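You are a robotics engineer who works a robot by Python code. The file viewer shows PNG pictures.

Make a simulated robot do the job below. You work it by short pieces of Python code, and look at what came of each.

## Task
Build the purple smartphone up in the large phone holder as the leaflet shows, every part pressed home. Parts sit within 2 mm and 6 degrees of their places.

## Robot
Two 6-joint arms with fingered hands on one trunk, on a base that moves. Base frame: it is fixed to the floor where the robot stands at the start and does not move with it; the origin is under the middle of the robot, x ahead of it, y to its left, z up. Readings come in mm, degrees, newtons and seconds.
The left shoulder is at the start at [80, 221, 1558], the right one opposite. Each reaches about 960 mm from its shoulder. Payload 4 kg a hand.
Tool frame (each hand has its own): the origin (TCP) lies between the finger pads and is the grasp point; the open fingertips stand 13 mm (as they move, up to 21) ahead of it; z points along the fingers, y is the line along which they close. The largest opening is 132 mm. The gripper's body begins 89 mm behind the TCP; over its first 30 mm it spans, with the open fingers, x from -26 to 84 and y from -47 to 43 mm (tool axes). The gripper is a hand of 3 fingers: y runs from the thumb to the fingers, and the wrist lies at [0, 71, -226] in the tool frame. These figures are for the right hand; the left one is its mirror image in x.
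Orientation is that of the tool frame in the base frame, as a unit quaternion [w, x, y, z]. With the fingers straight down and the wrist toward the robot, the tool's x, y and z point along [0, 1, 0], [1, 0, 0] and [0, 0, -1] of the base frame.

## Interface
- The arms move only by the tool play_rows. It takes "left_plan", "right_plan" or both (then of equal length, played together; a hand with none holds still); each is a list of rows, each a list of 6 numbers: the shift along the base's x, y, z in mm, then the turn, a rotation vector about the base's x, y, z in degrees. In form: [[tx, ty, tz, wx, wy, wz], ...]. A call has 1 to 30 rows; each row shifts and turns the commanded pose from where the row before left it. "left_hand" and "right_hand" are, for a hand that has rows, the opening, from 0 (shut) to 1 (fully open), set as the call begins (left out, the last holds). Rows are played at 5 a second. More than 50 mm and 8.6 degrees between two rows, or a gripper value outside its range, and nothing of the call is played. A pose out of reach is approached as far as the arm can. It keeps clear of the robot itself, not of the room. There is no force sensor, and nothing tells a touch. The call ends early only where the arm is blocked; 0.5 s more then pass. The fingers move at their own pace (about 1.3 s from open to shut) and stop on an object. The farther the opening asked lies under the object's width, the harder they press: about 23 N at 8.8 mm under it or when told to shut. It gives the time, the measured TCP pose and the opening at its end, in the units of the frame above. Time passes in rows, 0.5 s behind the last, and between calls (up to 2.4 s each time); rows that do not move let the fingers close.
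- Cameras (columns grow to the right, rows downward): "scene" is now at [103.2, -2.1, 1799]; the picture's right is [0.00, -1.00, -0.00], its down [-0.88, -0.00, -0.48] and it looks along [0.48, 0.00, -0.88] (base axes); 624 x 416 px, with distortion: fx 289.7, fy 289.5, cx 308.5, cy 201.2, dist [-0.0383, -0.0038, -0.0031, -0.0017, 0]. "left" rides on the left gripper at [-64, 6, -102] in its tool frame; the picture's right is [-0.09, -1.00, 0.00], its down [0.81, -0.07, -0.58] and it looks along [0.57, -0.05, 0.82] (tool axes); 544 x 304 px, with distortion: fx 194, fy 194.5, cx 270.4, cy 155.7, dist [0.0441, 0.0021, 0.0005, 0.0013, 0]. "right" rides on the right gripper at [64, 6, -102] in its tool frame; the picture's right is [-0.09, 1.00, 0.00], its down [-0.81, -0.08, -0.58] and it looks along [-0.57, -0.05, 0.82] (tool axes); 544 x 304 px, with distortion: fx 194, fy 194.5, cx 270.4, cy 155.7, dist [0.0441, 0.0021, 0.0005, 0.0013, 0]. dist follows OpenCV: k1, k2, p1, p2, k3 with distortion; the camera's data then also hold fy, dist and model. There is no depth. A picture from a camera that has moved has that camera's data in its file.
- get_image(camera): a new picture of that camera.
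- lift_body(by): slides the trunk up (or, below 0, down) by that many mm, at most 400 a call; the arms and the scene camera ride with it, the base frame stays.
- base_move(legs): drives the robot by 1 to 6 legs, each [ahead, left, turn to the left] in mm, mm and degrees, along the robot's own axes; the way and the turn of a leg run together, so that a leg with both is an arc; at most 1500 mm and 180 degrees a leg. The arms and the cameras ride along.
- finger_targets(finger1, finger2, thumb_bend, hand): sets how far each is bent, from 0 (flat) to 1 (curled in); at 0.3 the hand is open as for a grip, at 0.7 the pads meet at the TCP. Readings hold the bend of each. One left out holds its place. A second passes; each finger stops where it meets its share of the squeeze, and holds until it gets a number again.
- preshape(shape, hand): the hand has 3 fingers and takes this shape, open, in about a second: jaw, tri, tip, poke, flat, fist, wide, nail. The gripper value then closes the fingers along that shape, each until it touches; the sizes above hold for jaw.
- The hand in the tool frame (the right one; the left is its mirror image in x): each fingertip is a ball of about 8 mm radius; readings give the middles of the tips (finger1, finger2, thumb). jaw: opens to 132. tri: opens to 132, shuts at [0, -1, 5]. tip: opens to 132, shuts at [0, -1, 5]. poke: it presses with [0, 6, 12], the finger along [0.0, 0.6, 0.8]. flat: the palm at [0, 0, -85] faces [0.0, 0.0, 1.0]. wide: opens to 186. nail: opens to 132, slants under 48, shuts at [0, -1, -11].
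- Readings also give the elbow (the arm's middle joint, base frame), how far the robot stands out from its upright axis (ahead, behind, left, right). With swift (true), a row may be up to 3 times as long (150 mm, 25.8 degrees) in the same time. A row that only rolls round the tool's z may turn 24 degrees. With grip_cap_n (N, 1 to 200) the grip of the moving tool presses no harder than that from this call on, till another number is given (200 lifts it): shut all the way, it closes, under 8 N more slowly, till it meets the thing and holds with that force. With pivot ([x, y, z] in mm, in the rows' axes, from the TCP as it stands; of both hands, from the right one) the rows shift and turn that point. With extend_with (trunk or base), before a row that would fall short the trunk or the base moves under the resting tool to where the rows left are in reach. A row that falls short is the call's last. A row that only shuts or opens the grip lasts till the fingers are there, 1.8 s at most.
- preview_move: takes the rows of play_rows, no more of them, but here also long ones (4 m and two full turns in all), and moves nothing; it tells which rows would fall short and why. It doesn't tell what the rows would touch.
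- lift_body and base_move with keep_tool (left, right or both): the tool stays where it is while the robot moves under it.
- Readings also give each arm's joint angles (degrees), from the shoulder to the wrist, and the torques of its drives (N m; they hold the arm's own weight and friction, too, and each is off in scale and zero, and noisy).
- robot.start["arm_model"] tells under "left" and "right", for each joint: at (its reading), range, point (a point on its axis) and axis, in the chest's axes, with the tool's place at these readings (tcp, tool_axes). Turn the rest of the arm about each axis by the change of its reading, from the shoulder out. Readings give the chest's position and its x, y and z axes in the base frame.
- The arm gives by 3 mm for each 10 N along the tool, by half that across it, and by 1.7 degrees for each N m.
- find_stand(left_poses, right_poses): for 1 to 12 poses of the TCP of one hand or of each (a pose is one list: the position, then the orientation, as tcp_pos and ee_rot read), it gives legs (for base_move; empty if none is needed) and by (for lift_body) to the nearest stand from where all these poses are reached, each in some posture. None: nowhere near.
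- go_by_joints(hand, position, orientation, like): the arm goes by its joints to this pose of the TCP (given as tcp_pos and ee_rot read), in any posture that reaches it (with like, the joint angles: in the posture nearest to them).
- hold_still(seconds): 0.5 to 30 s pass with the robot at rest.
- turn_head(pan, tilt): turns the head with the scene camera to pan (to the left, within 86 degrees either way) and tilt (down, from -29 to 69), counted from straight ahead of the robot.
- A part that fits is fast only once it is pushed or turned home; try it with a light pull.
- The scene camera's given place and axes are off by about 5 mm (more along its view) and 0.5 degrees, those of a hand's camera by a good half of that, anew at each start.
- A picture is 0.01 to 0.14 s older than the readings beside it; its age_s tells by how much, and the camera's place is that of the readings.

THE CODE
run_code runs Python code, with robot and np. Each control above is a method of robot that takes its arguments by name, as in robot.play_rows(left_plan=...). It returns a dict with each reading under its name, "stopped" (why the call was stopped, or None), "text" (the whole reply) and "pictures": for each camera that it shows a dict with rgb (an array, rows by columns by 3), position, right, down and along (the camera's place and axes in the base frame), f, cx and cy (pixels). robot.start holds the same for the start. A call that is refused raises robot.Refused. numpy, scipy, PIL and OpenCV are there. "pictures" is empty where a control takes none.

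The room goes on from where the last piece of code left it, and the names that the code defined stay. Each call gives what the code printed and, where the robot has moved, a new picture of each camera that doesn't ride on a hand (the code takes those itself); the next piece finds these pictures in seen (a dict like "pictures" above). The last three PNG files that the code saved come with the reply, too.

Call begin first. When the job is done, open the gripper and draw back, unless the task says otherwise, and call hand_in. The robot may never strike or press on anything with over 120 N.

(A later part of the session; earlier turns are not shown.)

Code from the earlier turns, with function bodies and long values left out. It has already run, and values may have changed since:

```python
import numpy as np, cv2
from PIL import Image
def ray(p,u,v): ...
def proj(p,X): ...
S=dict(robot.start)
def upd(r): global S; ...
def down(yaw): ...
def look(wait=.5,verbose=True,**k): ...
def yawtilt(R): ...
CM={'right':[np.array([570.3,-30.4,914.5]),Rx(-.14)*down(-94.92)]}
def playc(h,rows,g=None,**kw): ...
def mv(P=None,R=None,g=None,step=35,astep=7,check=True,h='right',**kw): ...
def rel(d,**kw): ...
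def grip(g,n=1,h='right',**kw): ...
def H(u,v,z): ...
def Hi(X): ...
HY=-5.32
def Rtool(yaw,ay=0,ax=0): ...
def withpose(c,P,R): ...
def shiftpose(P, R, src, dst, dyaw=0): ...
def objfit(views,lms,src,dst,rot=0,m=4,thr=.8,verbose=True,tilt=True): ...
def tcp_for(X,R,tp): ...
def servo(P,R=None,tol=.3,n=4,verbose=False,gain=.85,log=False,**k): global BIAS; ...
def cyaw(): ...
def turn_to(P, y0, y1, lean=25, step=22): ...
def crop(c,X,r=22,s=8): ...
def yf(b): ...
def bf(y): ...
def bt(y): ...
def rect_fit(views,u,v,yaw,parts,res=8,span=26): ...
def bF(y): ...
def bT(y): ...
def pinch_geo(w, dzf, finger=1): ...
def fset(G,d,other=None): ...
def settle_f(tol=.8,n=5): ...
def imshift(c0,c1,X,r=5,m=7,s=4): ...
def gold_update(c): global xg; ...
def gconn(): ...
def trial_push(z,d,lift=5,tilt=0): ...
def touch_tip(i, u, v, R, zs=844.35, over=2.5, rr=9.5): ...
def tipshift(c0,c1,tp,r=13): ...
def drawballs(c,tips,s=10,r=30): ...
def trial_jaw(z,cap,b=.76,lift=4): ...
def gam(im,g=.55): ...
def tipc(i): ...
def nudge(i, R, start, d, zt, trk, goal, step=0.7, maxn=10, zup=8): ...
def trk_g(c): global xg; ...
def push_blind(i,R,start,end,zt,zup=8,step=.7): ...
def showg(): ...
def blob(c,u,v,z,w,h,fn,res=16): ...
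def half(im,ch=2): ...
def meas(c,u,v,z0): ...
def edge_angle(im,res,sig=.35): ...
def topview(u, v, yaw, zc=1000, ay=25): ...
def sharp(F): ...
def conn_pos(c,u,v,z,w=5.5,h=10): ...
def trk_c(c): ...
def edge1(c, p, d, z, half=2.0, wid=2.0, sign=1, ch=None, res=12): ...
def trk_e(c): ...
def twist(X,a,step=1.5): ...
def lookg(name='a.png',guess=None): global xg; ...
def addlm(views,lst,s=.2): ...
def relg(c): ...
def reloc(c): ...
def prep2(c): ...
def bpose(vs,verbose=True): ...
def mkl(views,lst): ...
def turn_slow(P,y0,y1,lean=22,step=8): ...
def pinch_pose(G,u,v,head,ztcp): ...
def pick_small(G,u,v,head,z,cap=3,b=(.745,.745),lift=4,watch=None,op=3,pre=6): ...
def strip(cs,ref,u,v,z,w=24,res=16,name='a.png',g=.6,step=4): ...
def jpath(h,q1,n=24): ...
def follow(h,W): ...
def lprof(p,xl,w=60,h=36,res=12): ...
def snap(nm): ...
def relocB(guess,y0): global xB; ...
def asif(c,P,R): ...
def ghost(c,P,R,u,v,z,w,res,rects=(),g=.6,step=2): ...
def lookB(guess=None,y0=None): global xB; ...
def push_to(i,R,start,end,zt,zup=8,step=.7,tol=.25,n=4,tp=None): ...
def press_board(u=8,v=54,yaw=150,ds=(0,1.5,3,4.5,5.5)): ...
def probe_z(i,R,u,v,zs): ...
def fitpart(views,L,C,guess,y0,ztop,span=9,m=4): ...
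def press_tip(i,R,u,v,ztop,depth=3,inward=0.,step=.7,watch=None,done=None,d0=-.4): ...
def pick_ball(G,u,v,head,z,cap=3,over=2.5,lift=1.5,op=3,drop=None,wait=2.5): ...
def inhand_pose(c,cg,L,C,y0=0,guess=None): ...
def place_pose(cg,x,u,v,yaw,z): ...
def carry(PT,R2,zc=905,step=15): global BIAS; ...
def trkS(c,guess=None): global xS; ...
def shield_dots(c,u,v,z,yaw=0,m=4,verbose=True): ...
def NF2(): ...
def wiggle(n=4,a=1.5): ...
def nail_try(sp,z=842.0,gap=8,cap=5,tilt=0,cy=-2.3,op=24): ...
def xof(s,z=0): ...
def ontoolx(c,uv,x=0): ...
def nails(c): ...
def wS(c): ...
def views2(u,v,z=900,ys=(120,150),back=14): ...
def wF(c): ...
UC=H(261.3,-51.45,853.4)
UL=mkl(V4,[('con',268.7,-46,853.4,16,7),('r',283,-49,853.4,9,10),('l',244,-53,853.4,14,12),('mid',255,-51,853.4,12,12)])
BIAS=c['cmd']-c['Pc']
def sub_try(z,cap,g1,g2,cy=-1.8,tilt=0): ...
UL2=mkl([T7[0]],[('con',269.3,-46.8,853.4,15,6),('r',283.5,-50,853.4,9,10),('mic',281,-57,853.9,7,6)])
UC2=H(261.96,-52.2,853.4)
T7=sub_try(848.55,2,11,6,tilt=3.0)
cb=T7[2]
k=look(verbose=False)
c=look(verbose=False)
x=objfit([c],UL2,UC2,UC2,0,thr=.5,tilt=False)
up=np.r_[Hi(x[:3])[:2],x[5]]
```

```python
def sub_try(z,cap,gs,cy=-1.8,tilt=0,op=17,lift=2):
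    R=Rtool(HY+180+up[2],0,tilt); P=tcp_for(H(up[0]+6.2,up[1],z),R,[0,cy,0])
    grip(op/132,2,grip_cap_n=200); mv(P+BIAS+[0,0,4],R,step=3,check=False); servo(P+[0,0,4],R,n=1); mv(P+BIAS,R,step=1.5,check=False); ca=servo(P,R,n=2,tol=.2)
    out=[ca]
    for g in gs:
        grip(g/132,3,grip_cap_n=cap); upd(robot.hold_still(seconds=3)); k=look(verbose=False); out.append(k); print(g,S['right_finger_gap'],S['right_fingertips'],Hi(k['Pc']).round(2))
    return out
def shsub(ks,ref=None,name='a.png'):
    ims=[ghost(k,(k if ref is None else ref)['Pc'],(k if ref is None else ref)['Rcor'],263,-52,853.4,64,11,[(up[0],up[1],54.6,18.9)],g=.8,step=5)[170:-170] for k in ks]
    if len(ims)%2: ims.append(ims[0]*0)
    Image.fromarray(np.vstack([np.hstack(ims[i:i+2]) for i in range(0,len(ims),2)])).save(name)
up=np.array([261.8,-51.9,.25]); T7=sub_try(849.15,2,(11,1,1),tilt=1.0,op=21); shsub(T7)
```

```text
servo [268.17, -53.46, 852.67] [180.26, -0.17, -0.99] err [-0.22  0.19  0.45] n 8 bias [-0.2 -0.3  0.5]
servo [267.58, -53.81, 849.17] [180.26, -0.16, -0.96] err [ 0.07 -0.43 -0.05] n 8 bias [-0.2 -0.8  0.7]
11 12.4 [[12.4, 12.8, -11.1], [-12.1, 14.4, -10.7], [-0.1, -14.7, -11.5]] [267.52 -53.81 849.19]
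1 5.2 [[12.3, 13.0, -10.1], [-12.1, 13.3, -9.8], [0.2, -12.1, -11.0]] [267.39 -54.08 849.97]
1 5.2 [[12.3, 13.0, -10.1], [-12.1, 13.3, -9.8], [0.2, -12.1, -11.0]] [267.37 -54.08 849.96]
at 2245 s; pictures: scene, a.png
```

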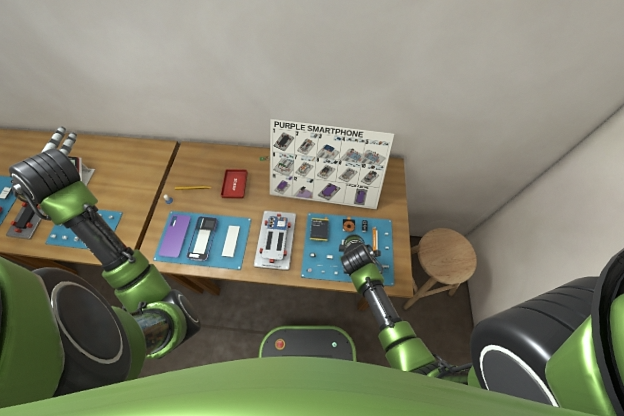

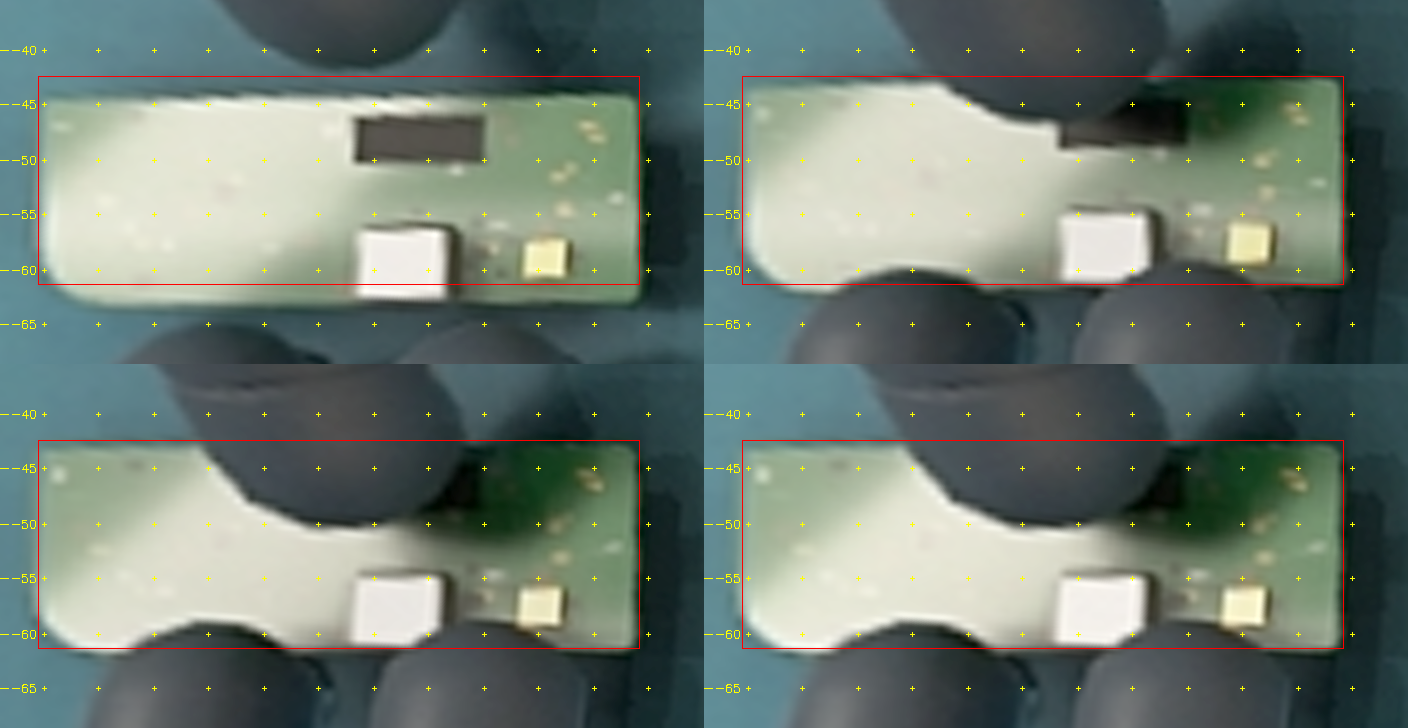

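```python
cb=T7[-1]; ks=[]
for d in (1.5,1.5):
    rel([0,0,d],step=.5,check=False); k=look(verbose=False); ks.append(k); print(S['right_finger_gap'],S['right_fingertips'],Hi(k['Pc']).round(2))
shsub([cb]+ks,cb)
```

```text
0.0 [[12.9, 5.8, -10.3], [-12.0, 6.3, -11.4], [0.1, -4.6, -13.0]] [268.65 -54.45 850.8 ]
0.0 [[12.9, 5.8, -10.3], [-12.0, 6.3, -11.4], [0.1, -4.6, -13.0]] [268.21 -54.04 852.62]
at 2248 s; pictures: scene, a.png
```

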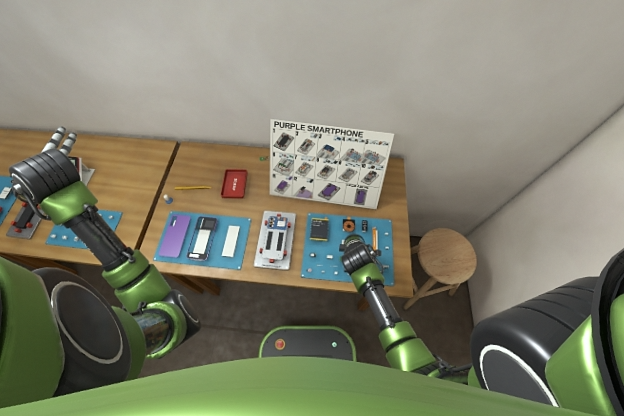

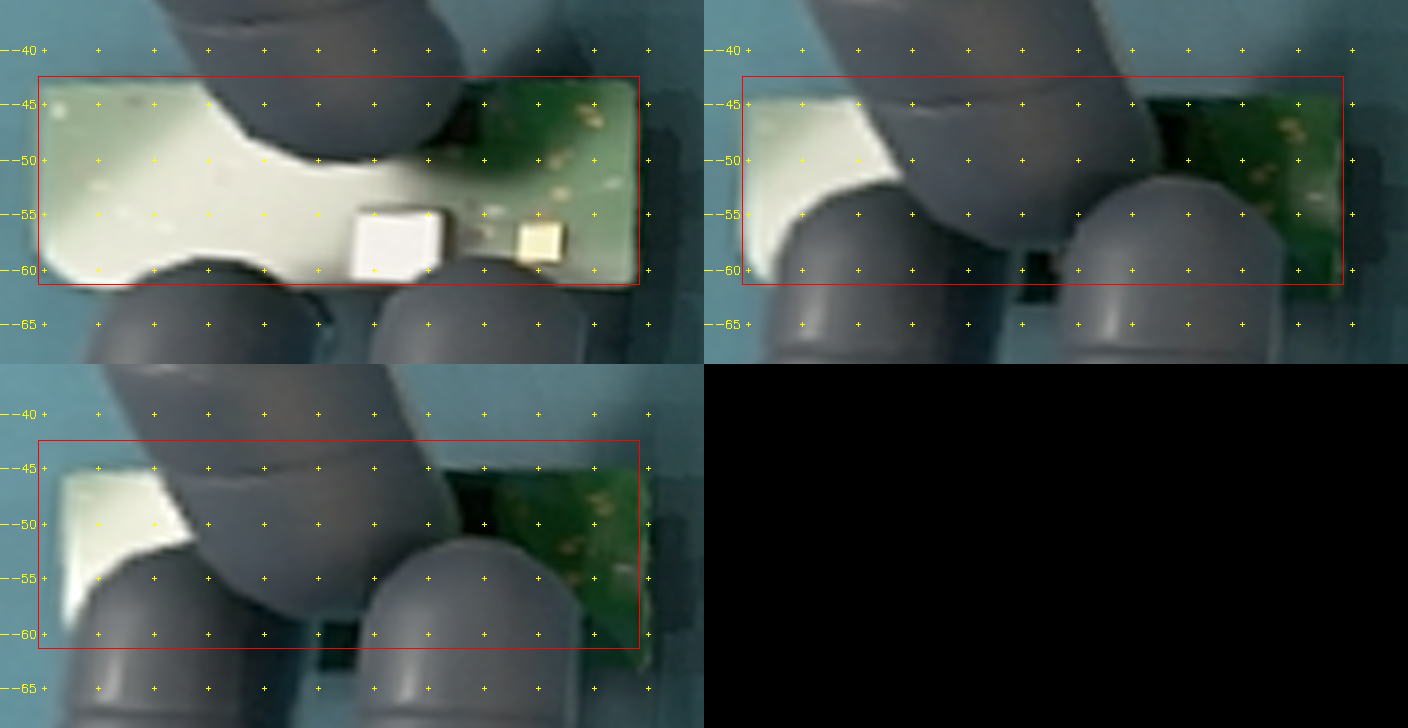

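```python
rel([0,0,22],step=4,check=False); playc('right',[[0.]*6],grip_cap_n=200); upd(robot.preshape(shape='jaw',hand='right')); grip(27/132,2,grip_cap_n=200); settle_f(); print(S['right_fingertips'])
c=look(verbose=False); x=objfit([c],UL2,UC2,UC2,0,thr=.5,tilt=False,m=5); o,d=ray(c,*proj(c,x[:3])[0]); x[:3]=o+d*(853.4-o[2])/d[2]; up=np.r_[Hi(x[:3])[:2],x[5]]; print(up)
Image.fromarray(ghost(c,c['Pc'],c['Rcor'],263,-52,853.4,66,14,[(up[0],up[1],54.6,18.9)],g=.7,step=5)).save('b.png')
```

```text
[[12.4, 21.0, 5.1], [-11.7, 20.5, 4.8], [-0.5, -22.6, 3.6]]
objfit n 3 centre [263.18 -54.85 856.06] rot(u,v,z) [0.   0.   2.11] rms 0.05
[261.6897677  -54.67309665   2.10948211]
at 2257 s; pictures: scene, b.png
```

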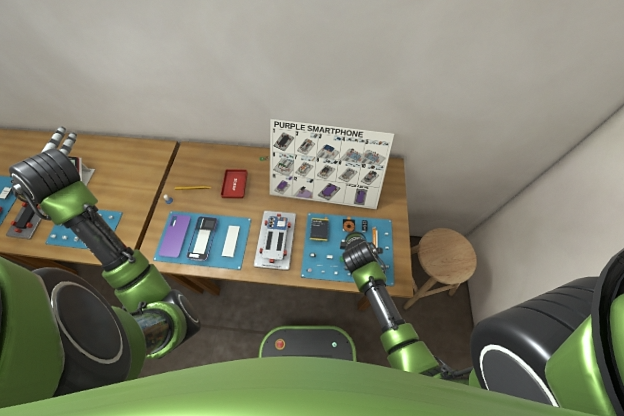

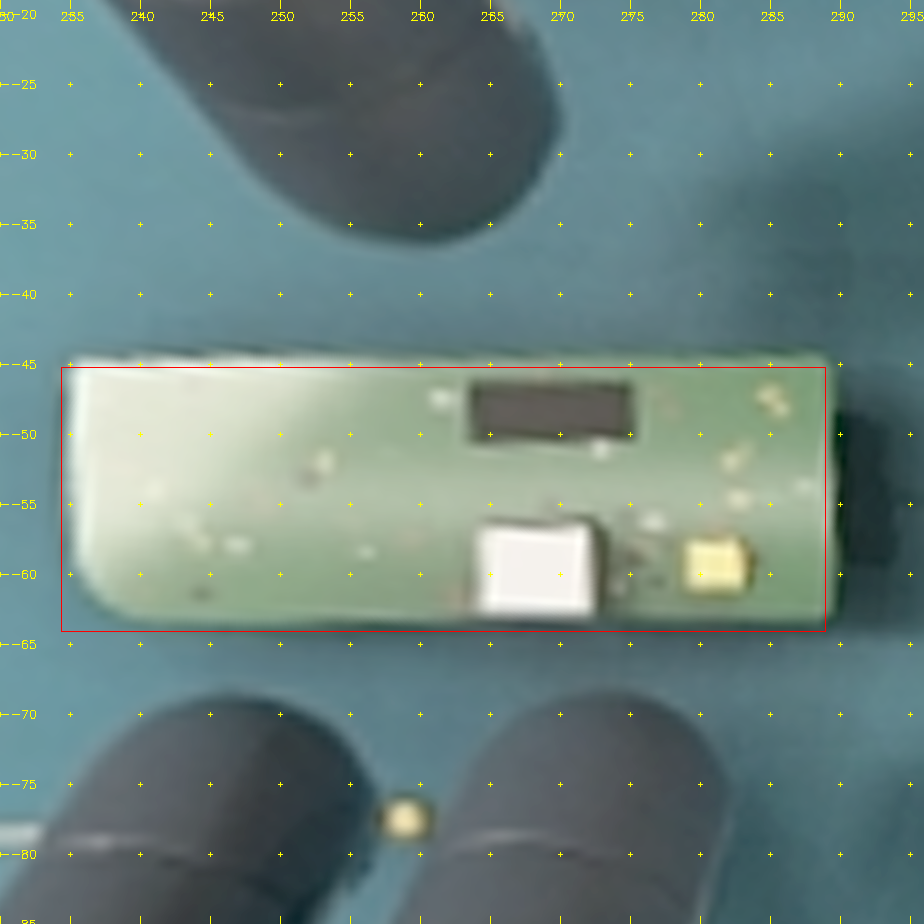

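```python
up=np.array([262.4,-54.1,0]); R=Rtool(HY+180,0,-0.7)
P=H(269.5,-52.6,861.0); mv(P+BIAS+[0,0,9],R,step=4); servo(P+[0,0,9],R,n=1); mv(P+BIAS,R,step=2,check=False); c=servo(P,R,n=1); ks=[c]
P=H(269.5,-51.5,861.0); mv(P+BIAS,R,step=.7,check=False); grip(23/132,3,grip_cap_n=3); upd(robot.hold_still(seconds=1.5)); ks.append(look(verbose=False)); print(S['right_fingertips'],S['right_finger_gap'])
P=H(269.5,-51.5,858.8); mv(P+BIAS,R,step=.8,check=False); ks.append(look(verbose=False)); print(Hi(ks[-1]['Pc']).round(2))
shsub(ks)
```

```text
servo [269.79, -53.0, 869.85] [180.33, 0.35, 0.85] err [0.42 0.25 0.15] n 8 bias [ 0.3 -0.5  0.5]
servo [269.6, -52.99, 860.6] [179.77, -0.2, 0.86] err [0.4  0.07 0.4 ] n 7 bias [-0.1  0.1  0.6]
[[11.9, 19.0, 4.6], [-12.2, 20.4, 6.9], [0.0, -20.2, 4.1]] 21.6
[269.55 -51.53 859.02]
at 2268 s; pictures: scene, a.png
```

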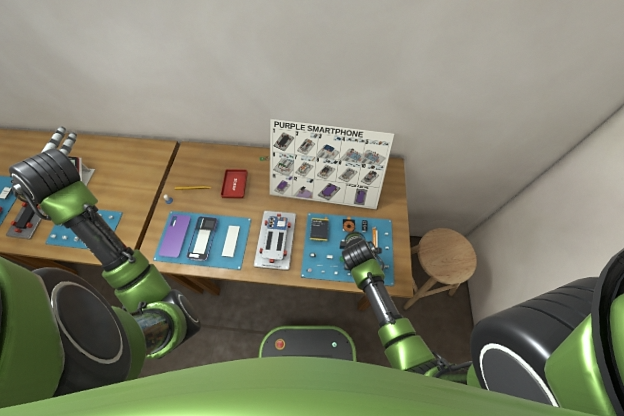

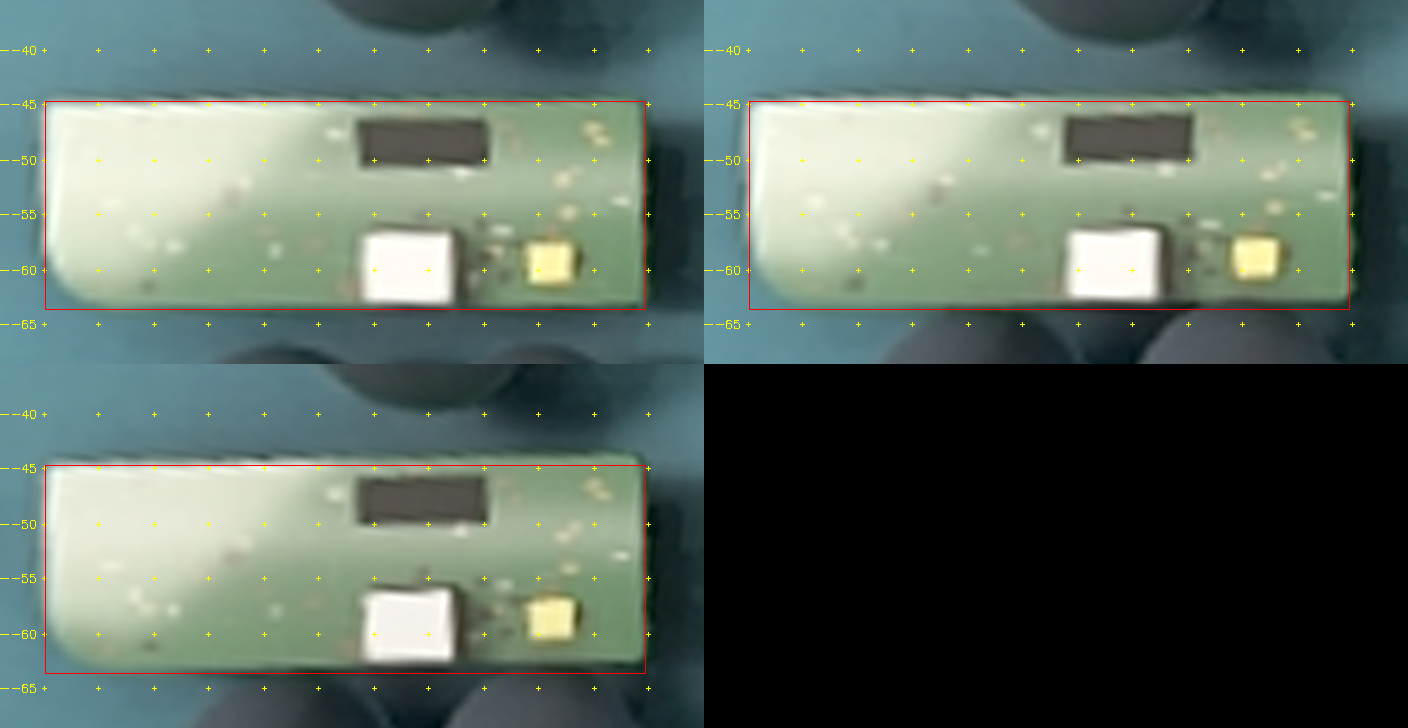

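```python
rel([0,0,-.3],check=False); grip(11/132,3,grip_cap_n=3); upd(robot.hold_still(seconds=3)); cb=look(verbose=False); print(S['right_fingertips'],S['right_finger_gap'],Hi(cb['Pc']).round(2))
rel([0,0,2],step=.7,check=False); k1=look(verbose=False); print(S['right_fingertips'],S['right_finger_gap'])
wiggle(4); k2=look(verbose=False); print(S['right_fingertips'],S['right_finger_gap'])
wiggle(4); k3=look(verbose=False); print(S['right_fingertips'],S['right_finger_gap'])
up=np.array([262.4,-52.2,0]); shsub([cb,k1,k2,k3],cb)
```

```text
[[11.6, 15.6, 5.0], [-12.6, 16.2, 5.9], [0.3, -15.8, 4.2]] 15.7 [268.92 -51.22 859.09]
[[11.6, 15.6, 5.0], [-12.1, 14.6, 5.6], [0.3, -15.8, 4.2]] 15.6
[[12.1, 12.9, 5.6], [-12.1, 12.6, 4.8], [-0.4, -14.8, 4.0]] 10.9
[[12.1, 12.9, 5.6], [-12.1, 12.6, 4.8], [-0.4, -14.8, 4.0]] 12.1
at 2284 s; pictures: scene, a.png
```

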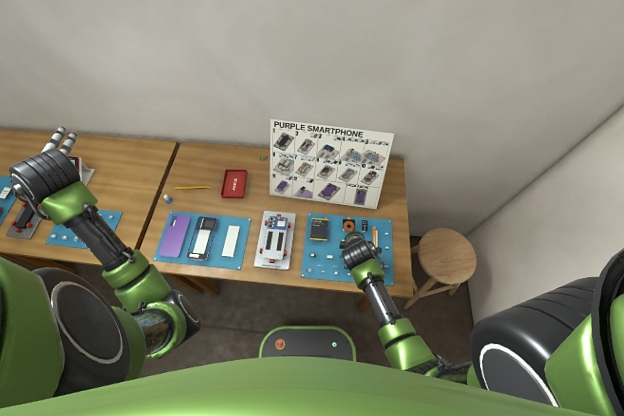

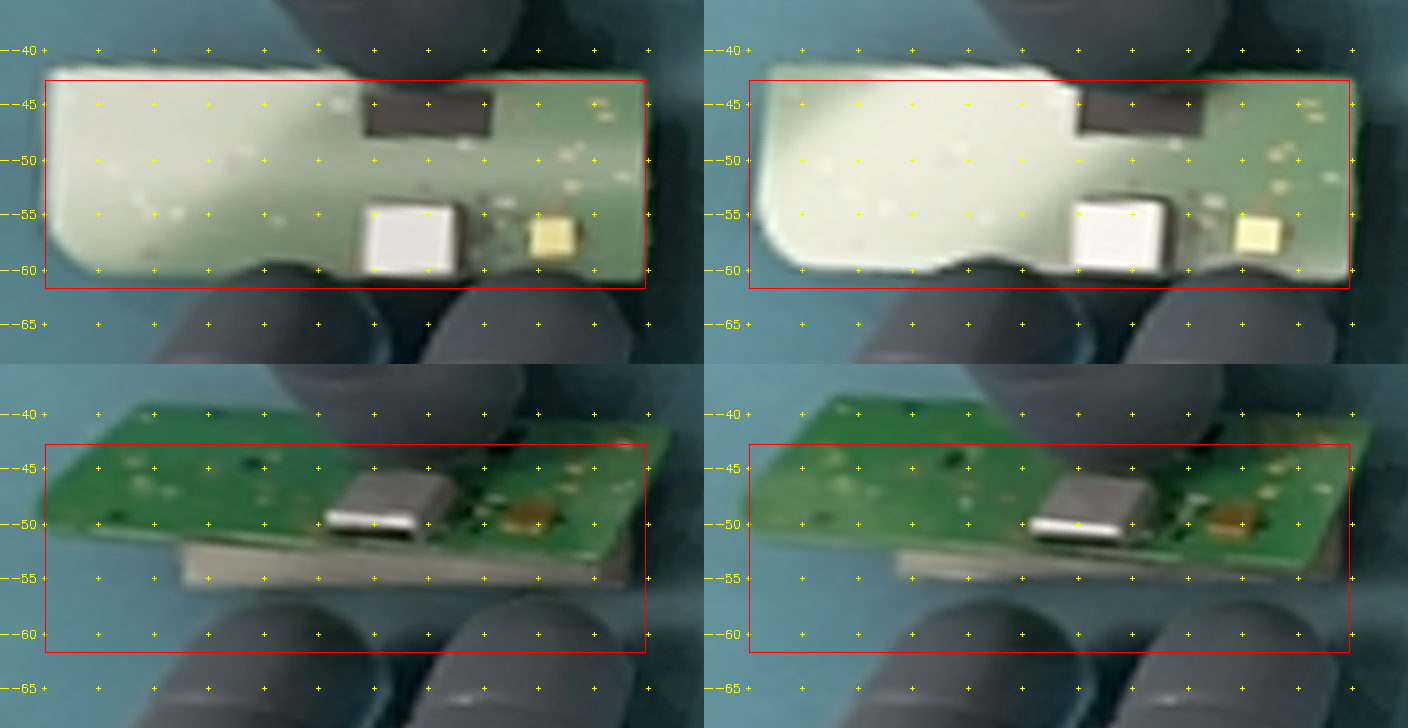

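```python
rel([0,0,14],step=2,check=False); grip(50/132,2,grip_cap_n=200); rel([0,0,10],step=4,check=False); settle_f(); V7=[]
for (u,v,z,y) in ((262,-47,884,180),(255,-47,884,120),(255,-47,884,150)):
    R=down(HY+y); mv(tcp_for(H(u,v,z),R,[8,0,0])+BIAS,R); V7.append(look(verbose=False)); print(V7[-1]['nfid'])
Image.fromarray(np.vstack([np.hstack([gam(crop(c,H(262,-46,851),45,6),.7) for c in V7])])).save('a.png')
Image.fromarray(np.hstack([ghost(V7[0],V7[0]['Pc'],V7[0]['Rcor'],263,-48,z,70,11,g=.7,step=5) for z in (845,856)])).save('b.png')
```

```text
9
14
10
at 2294 s; pictures: scene, a.png, b.png
```

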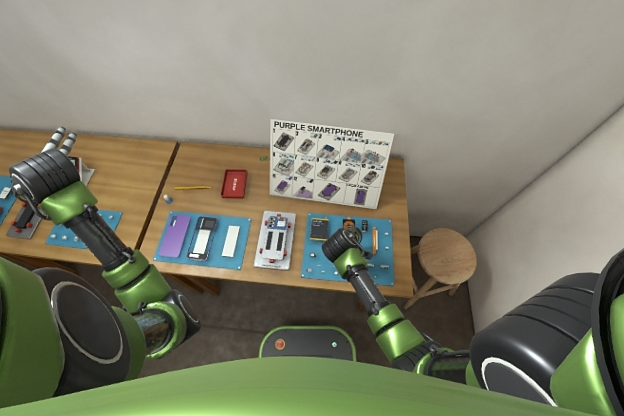

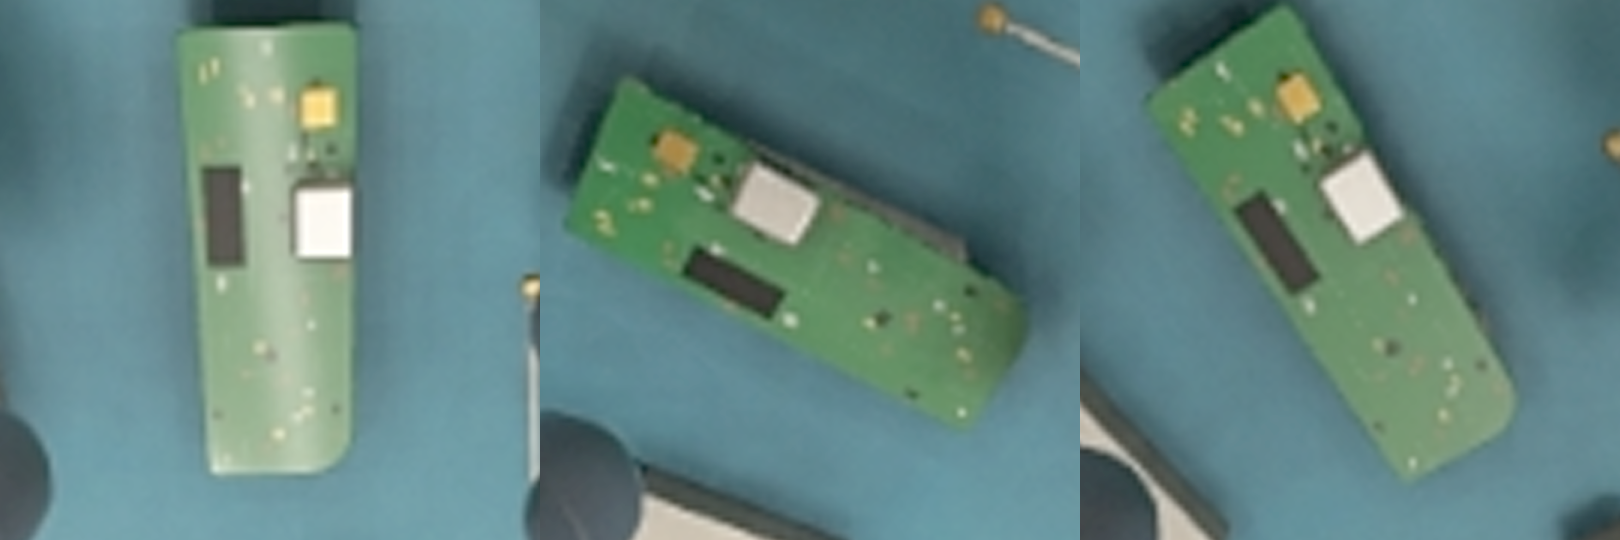

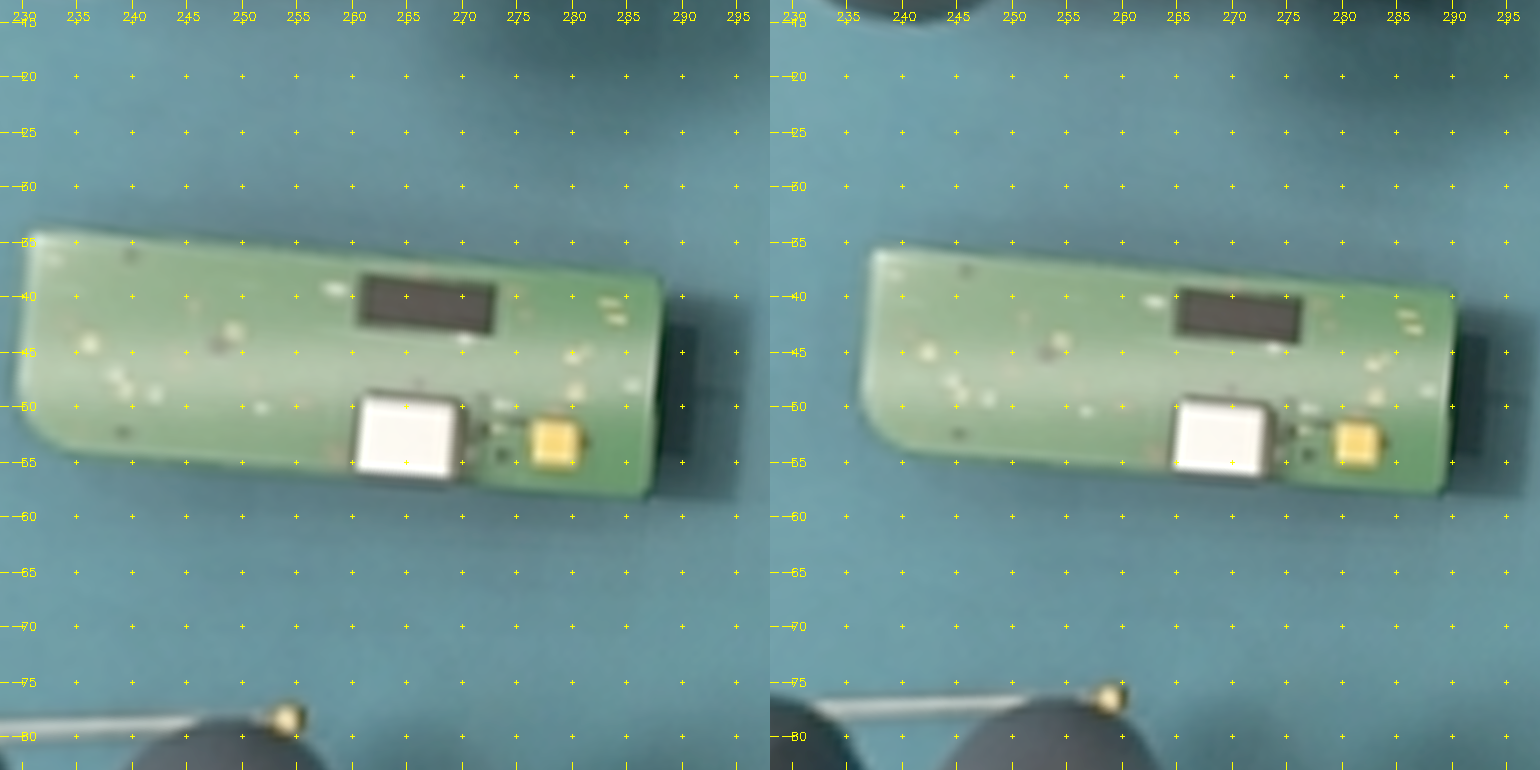

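```python
x=fitpart(V7[::-1],UL,UC,H(262.5,-46.5,853.4),-4,853.4); print(Hi(x[:3]),x[5])
mv(H(266,-50,890)+BIAS,HY+178); upd(robot.preshape(shape='nail',hand='right')); grip(26/132,2,grip_cap_n=200); settle_f()
up=np.array([262.3,-50.3,-2.0])
def sub_try(z,cap,gs,cy=-1.8,tilt=0,op=17,du=6.2):
    R=Rtool(HY+180+up[2],0,tilt); P=tcp_for(H(up[0]+du,up[1],z),R,[0,cy,0]); P[2]=z
    grip(op/132,2,grip_cap_n=200); mv(P+BIAS+[0,0,12],R,step=6); servo(P+[0,0,12],R,n=1); mv(P+BIAS+[0,0,3],R,step=3,check=False); servo(P+[0,0,3],R,n=1); mv(P+BIAS,R,step=1.5,check=False); ca=servo(P,R,n=2,tol=.2)
    out=[ca]; print(nails(ca))
    for g in gs:
        grip(g/132,3,grip_cap_n=cap); upd(robot.hold_still(seconds=3)); k=look(verbose=False); out.append(k); print(g,S['right_finger_gap'],S['right_fingertips'],Hi(k['Pc']).round(2))
    return out
T7=sub_try(849.1,2,(17,12),tilt=4.0,op=26); shsub(T7)
```

```text
findobj 0.71 -7 [264.5 -50.8 853.4]
objfit n 8 centre [262.15 -46.72 853.34] rot(u,v,z) [ 0.    0.   -4.09] rms 0.08
[262.15163823 -46.71829617 853.33919524] -4.085769935693938
servo [268.45, -52.22, 860.49] [177.8, -0.7, -4.13] err [ 0.13 -0.    0.61] n 8 bias [-0.1 -0.2  0.9]
servo [268.18, -52.07, 851.95] [177.79, -0.31, -4.0] err [-0.05 -0.25  0.15] n 7 bias [-0.3 -0.9  0.8]
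servo [268.31, -52.73, 849.03] [178.19, -0.67, -3.9] err [ 0.62 -0.18  0.07] n 7 bias [ 0.5 -0.5  1. ]
[[279.98, -63.22, 850.38], [255.99, -62.46, 850.3], [268.75, -38.91, 851.99]]
17 17.4 [[12.5, 16.6, -11.1], [-12.2, 15.3, -11.7], [0.2, -18.0, -11.5]] [268.23 -52.7  849.  ]
12 13.2 [[11.8, 13.8, -10.4], [-12.1, 13.7, -11.3], [-0.1, -14.8, -12.4]] [268.32 -52.63 849.11]
at 2318 s; pictures: scene, a.png
```

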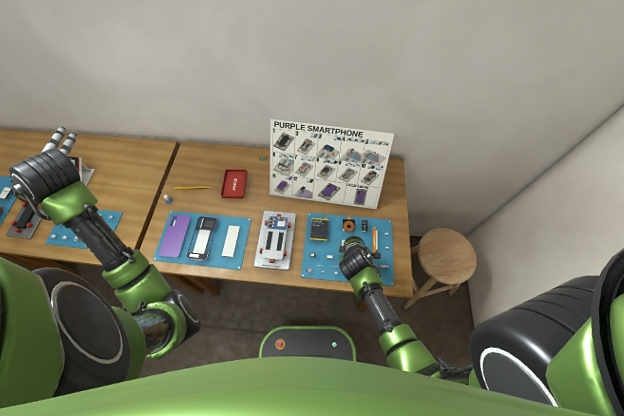

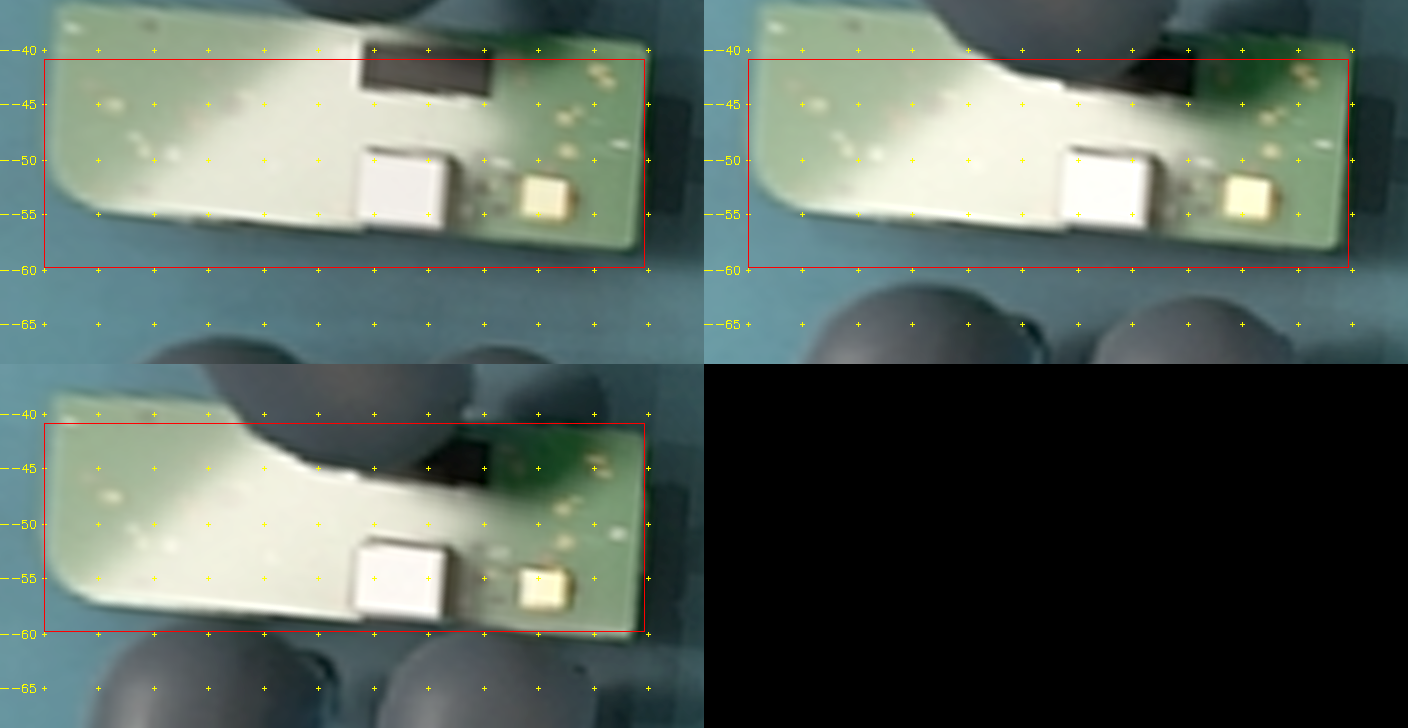

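```python
grip(1/132,3,grip_cap_n=2); upd(robot.hold_still(seconds=4)); cb=look(verbose=False); print(S['right_finger_gap'],S['right_fingertips'],nails(cb)); ks=[]
for d in (1.,1.,1.5):
    rel([0,0,d],step=.5,check=False); upd(robot.hold_still(seconds=.7)); k=look(verbose=False); ks.append(k); print(S['right_finger_gap'],S['right_fingertips'],Hi(k['Pc']).round(2))
shsub([cb]+ks,cb)
```

```text
9.5 [[12.3, 11.9, -10.9], [-12.0, 12.8, -10.7], [0.1, -13.9, -11.8]] [[279.86, -63.25, 850.47], [255.87, -62.47, 850.4], [268.64, -38.93, 852.11]]
9.5 [[12.3, 11.9, -10.9], [-12.0, 12.8, -10.7], [0.1, -13.9, -11.8]] [268.06 -52.2  850.06]
9.5 [[12.3, 11.9, -10.9], [-12.0, 12.8, -10.7], [0.1, -13.9, -11.8]] [268.13 -52.35 851.44]
9.5 [[12.3, 11.9, -10.9], [-12.0, 12.8, -10.7], [0.1, -13.9, -11.8]] [267.88 -52.45 852.48]
at 2330 s; pictures: scene, a.png
```

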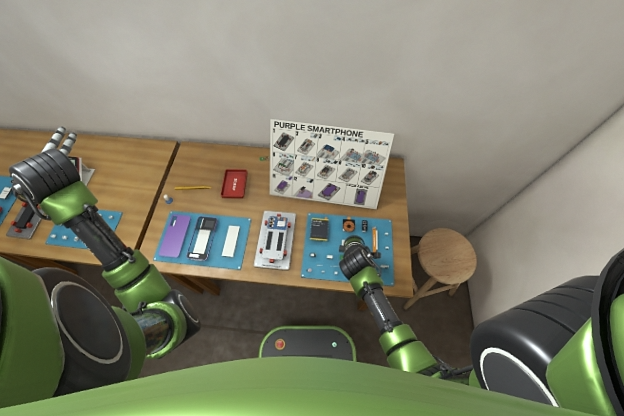

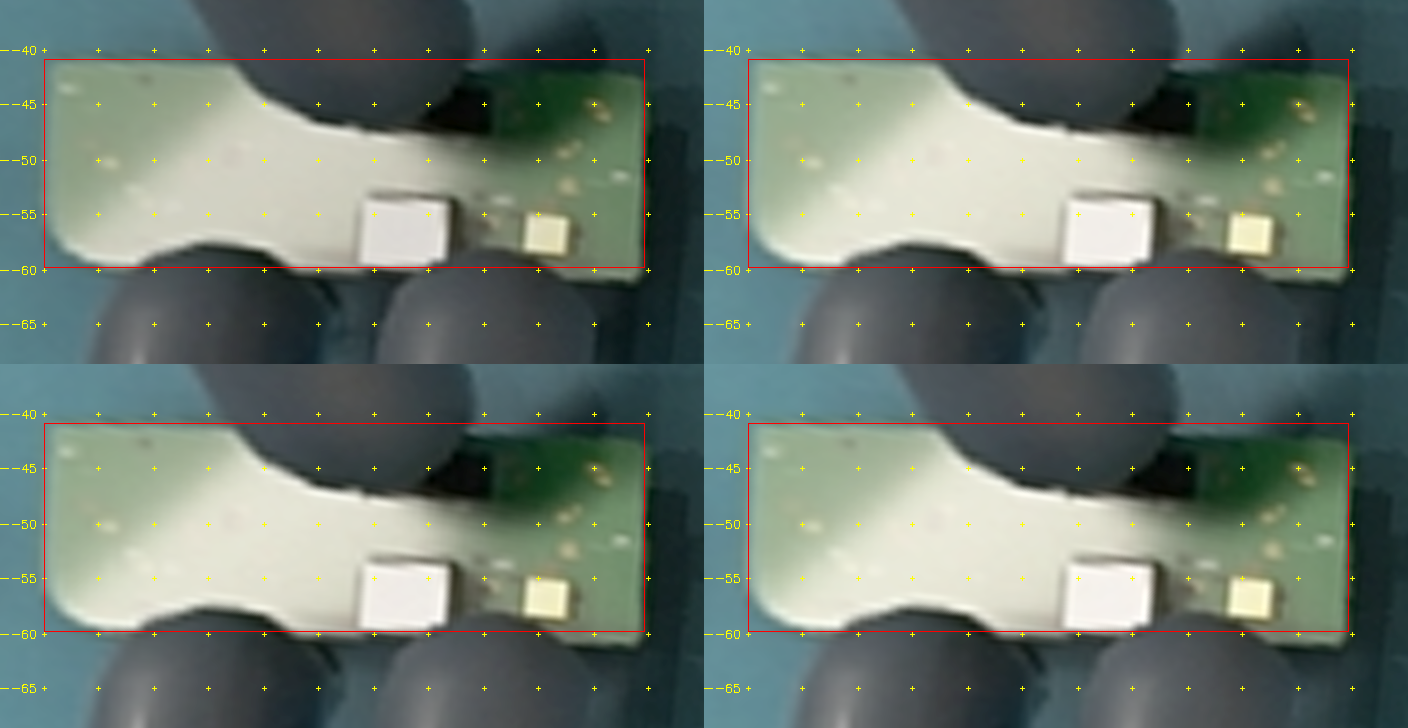

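```python
ks=[]
for i in range(2): wiggle(4); k=look(verbose=False); ks.append(k); print(S['right_finger_gap'],S['right_fingertips'])
im=[ghost(k,cb['Pc'],cb['Rcor'],263,-51,853.35,64,22,g=.8,step=2)[400:-400] for k in (cb,ks[-1])]; Image.fromarray(np.vstack(im)).save('a.png')
q=withpose(ks[-1],cb['Pc'],cb['Rcor'])
for p,d,sg in (((240,-41.3),(0,1),-1),((248,-41.5),(0,1),-1),((285,-61),(0,1),1),((242,-59.8),(0,1),1),((235,-48),(1,0),1),((289.5,-56),(1,0),-1)): print(p,edge1(q,p,d,853.35,sign=sg))
```

```text
9.5 [[12.3, 11.9, -10.9], [-12.0, 12.8, -10.7], [0.1, -13.9, -11.8]]
9.5 [[12.3, 11.9, -10.9], [-12.0, 12.8, -10.7], [0.1, -13.9, -11.8]]
(240, -41.3) (-40.96666666666666, 40.38454818725586)
(248, -41.5) (-41.166666666666664, 45.707340240478516)
(285, -61) (-60.916666666666664, 88.34327697753906)
(242, -59.8) (-59.54999999999999, 141.4173583984375)
(235, -48) (235.16666666666669, 27.616092681884766)
(289.5, -56) (289.3333333333333, 64.91603088378906)
at 2338 s; pictures: scene, a.png
```

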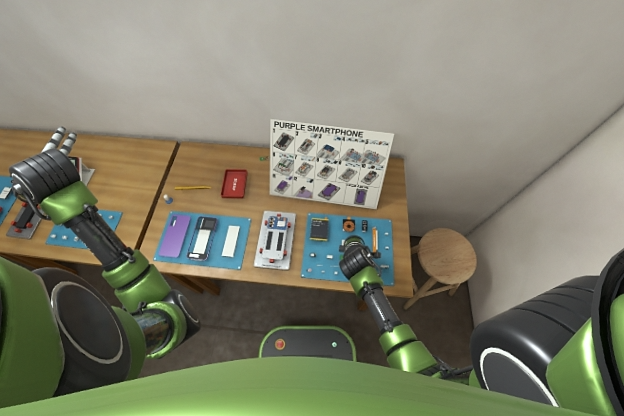

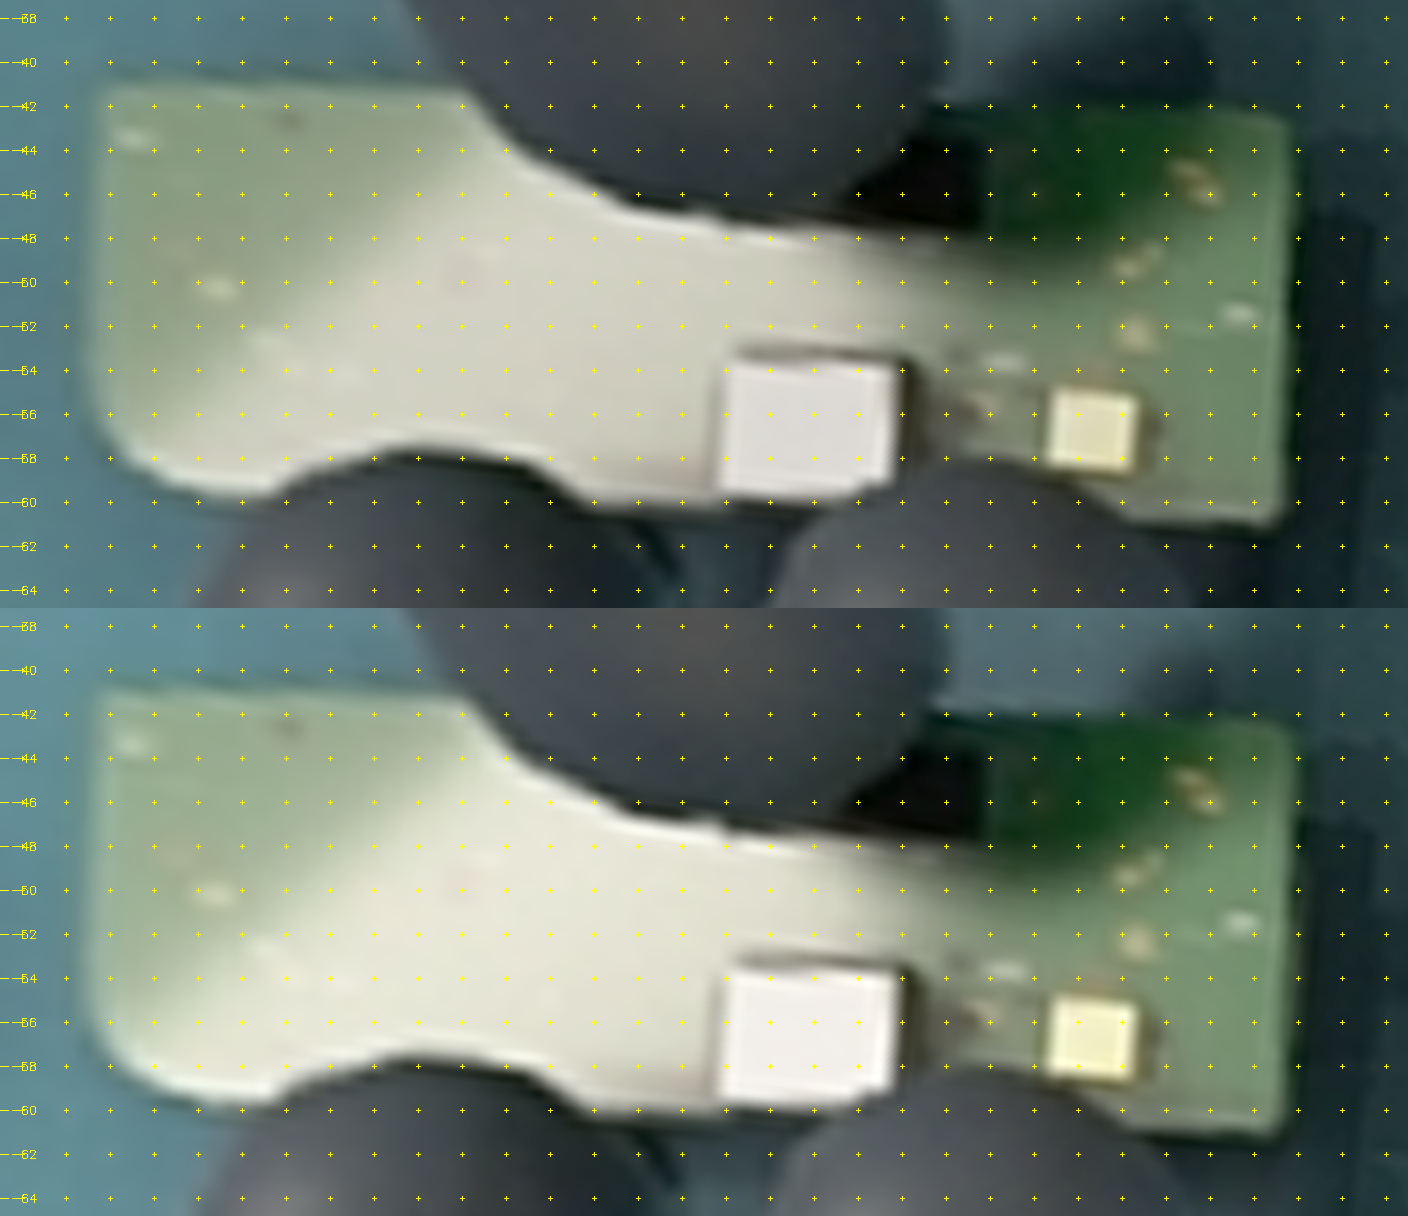

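```python
cg=cb; PT,R2=shiftpose(cg['Pc'],cg['Rcor'],H(262.25,-50.9,0),H(-7.25,-69.5,0),1.75); PT[2]=867.6; print(Hi(PT),yawtilt(R2)-[HY,0,0])
mv(np.r_[CM['right'][0][:2],880],step=5); mv(np.r_[PT[:2],880]+BIAS,R2,step=14,astep=2); print(S['right_finger_gap'])
c=look(); BIAS=c['cmd']-c['Pc']; mv(PT+BIAS+[0,0,5],R2,step=3); c0=servo(PT+[0,0,5],R2,n=2); mv(PT+BIAS+[0,0,1],R2,step=1.5,check=False); c1=servo(PT+[0,0,1],R2,n=2,tol=.25); print(nails(c1),S['right_finger_gap'])
Image.fromarray(np.vstack([ghost(c1,c1['Pc'],c1['Rcor'],-5,-69,z,80,16,[(-7.25,-69.65,54.6,18.9)],g=.8,step=5)[380:-380] for z in (c1['Pc'][2]+4.25,868.0)])).save('a.png')
```

```text
[ -1.25024108 -71.16423399 867.6       ] [179.89591931  -0.54857933  -3.95553257]
9.5
loc {'lBR': 0.09, 'frS3': 0.02, 'frS4': 0.26, 'shL': 0.18, 'shR': 0.25, 'earp': 0.1} {'stripLL': (1, 0.12), 'stripLR': (12, 0.01), 'stripLT': (3, -0.09), 'stripRL': (14, 0.01), 'stripRR': (14, 0.04), 'stripRB': (3, 0.01), 'stripRT': (3, -0.1), 'frisR': (14, -0.0), 'frisB': (9, -0.0), 'frisT': (1, -0.07), 'plateL': (4, -0.08), 'plateB': (1, 0.05), 'plateT': (8, -0.21), 'matLB': (3, -0.05), 'sTRT': (2, 0.02), 'sBLL': (1, -0.05), 'sBLT': (2, 0.05), 'sBRT': (2, 0.06), 'sTL': (2, 0.07), 'sTT': (3, 0.16)} d [ 0.31 -0.52 -0.3   0.01  0.29 -0.09] sig [0.05 0.05 0.1  0.04 0.04 0.03]
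servo [-1.6, -71.2, 872.16] [180.09, -0.6, -3.97] err [ 0.   -0.35  0.44] n 18 bias [ 0.5 -0.9  1.8]
servo [-1.4, -71.41, 868.9] [180.12, -0.72, -3.86] err [ 0.23 -0.17 -0.3 ] n 16 bias [ 1.  -0.6  1.3]
[[10.61, -81.5, 870.29], [-13.39, -81.54, 870.14], [-1.44, -57.58, 871.85]] 9.5
at 2351 s; pictures: scene, a.png
```

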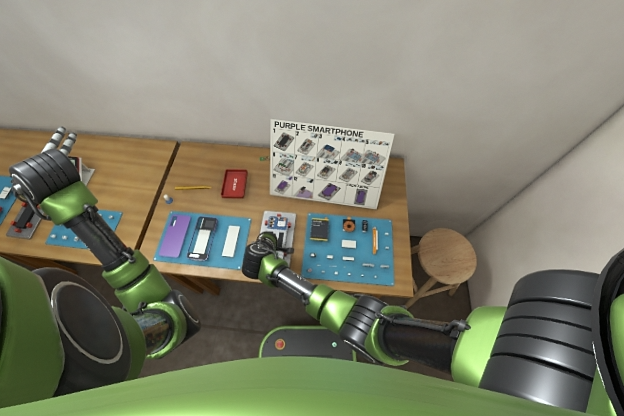

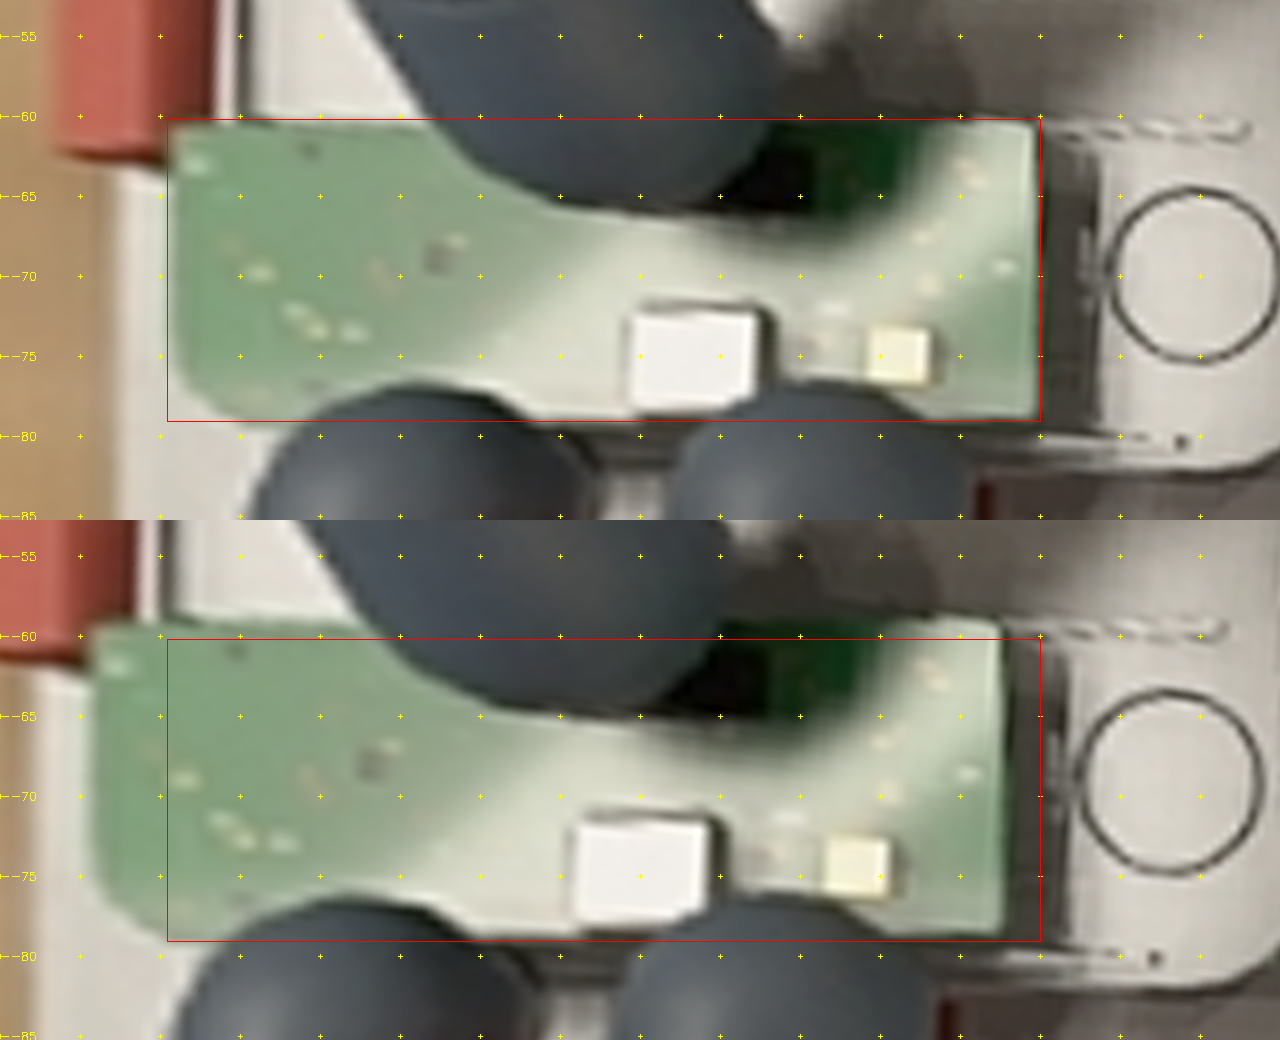

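```python
mv(PT+BIAS,R2,step=1,check=False); c2=servo(PT,R2,n=1,tol=.35)
grip(16/132,3,grip_cap_n=5); upd(robot.hold_still(seconds=1.5)); c3=look(verbose=False); rel([0,0,14],step=3,check=False); c4=look(verbose=False)
Image.fromarray(np.vstack([ghost(k,k['Pc'],k['Rcor'],-5,-69,867.9,80,16,[(-7.25,-69.65,54.6,18.9)],g=.8,step=5)[380:-380] for k in (c3,c4)])).save('a.png')
```

```text
servo [-1.38, -71.03, 867.83] [179.63, -0.8, -3.76] err [-0.15 -0.12 -0.23] n 15 bias [ 0.6 -0.1  1.2]
at 2359 s; pictures: scene, a.png
```

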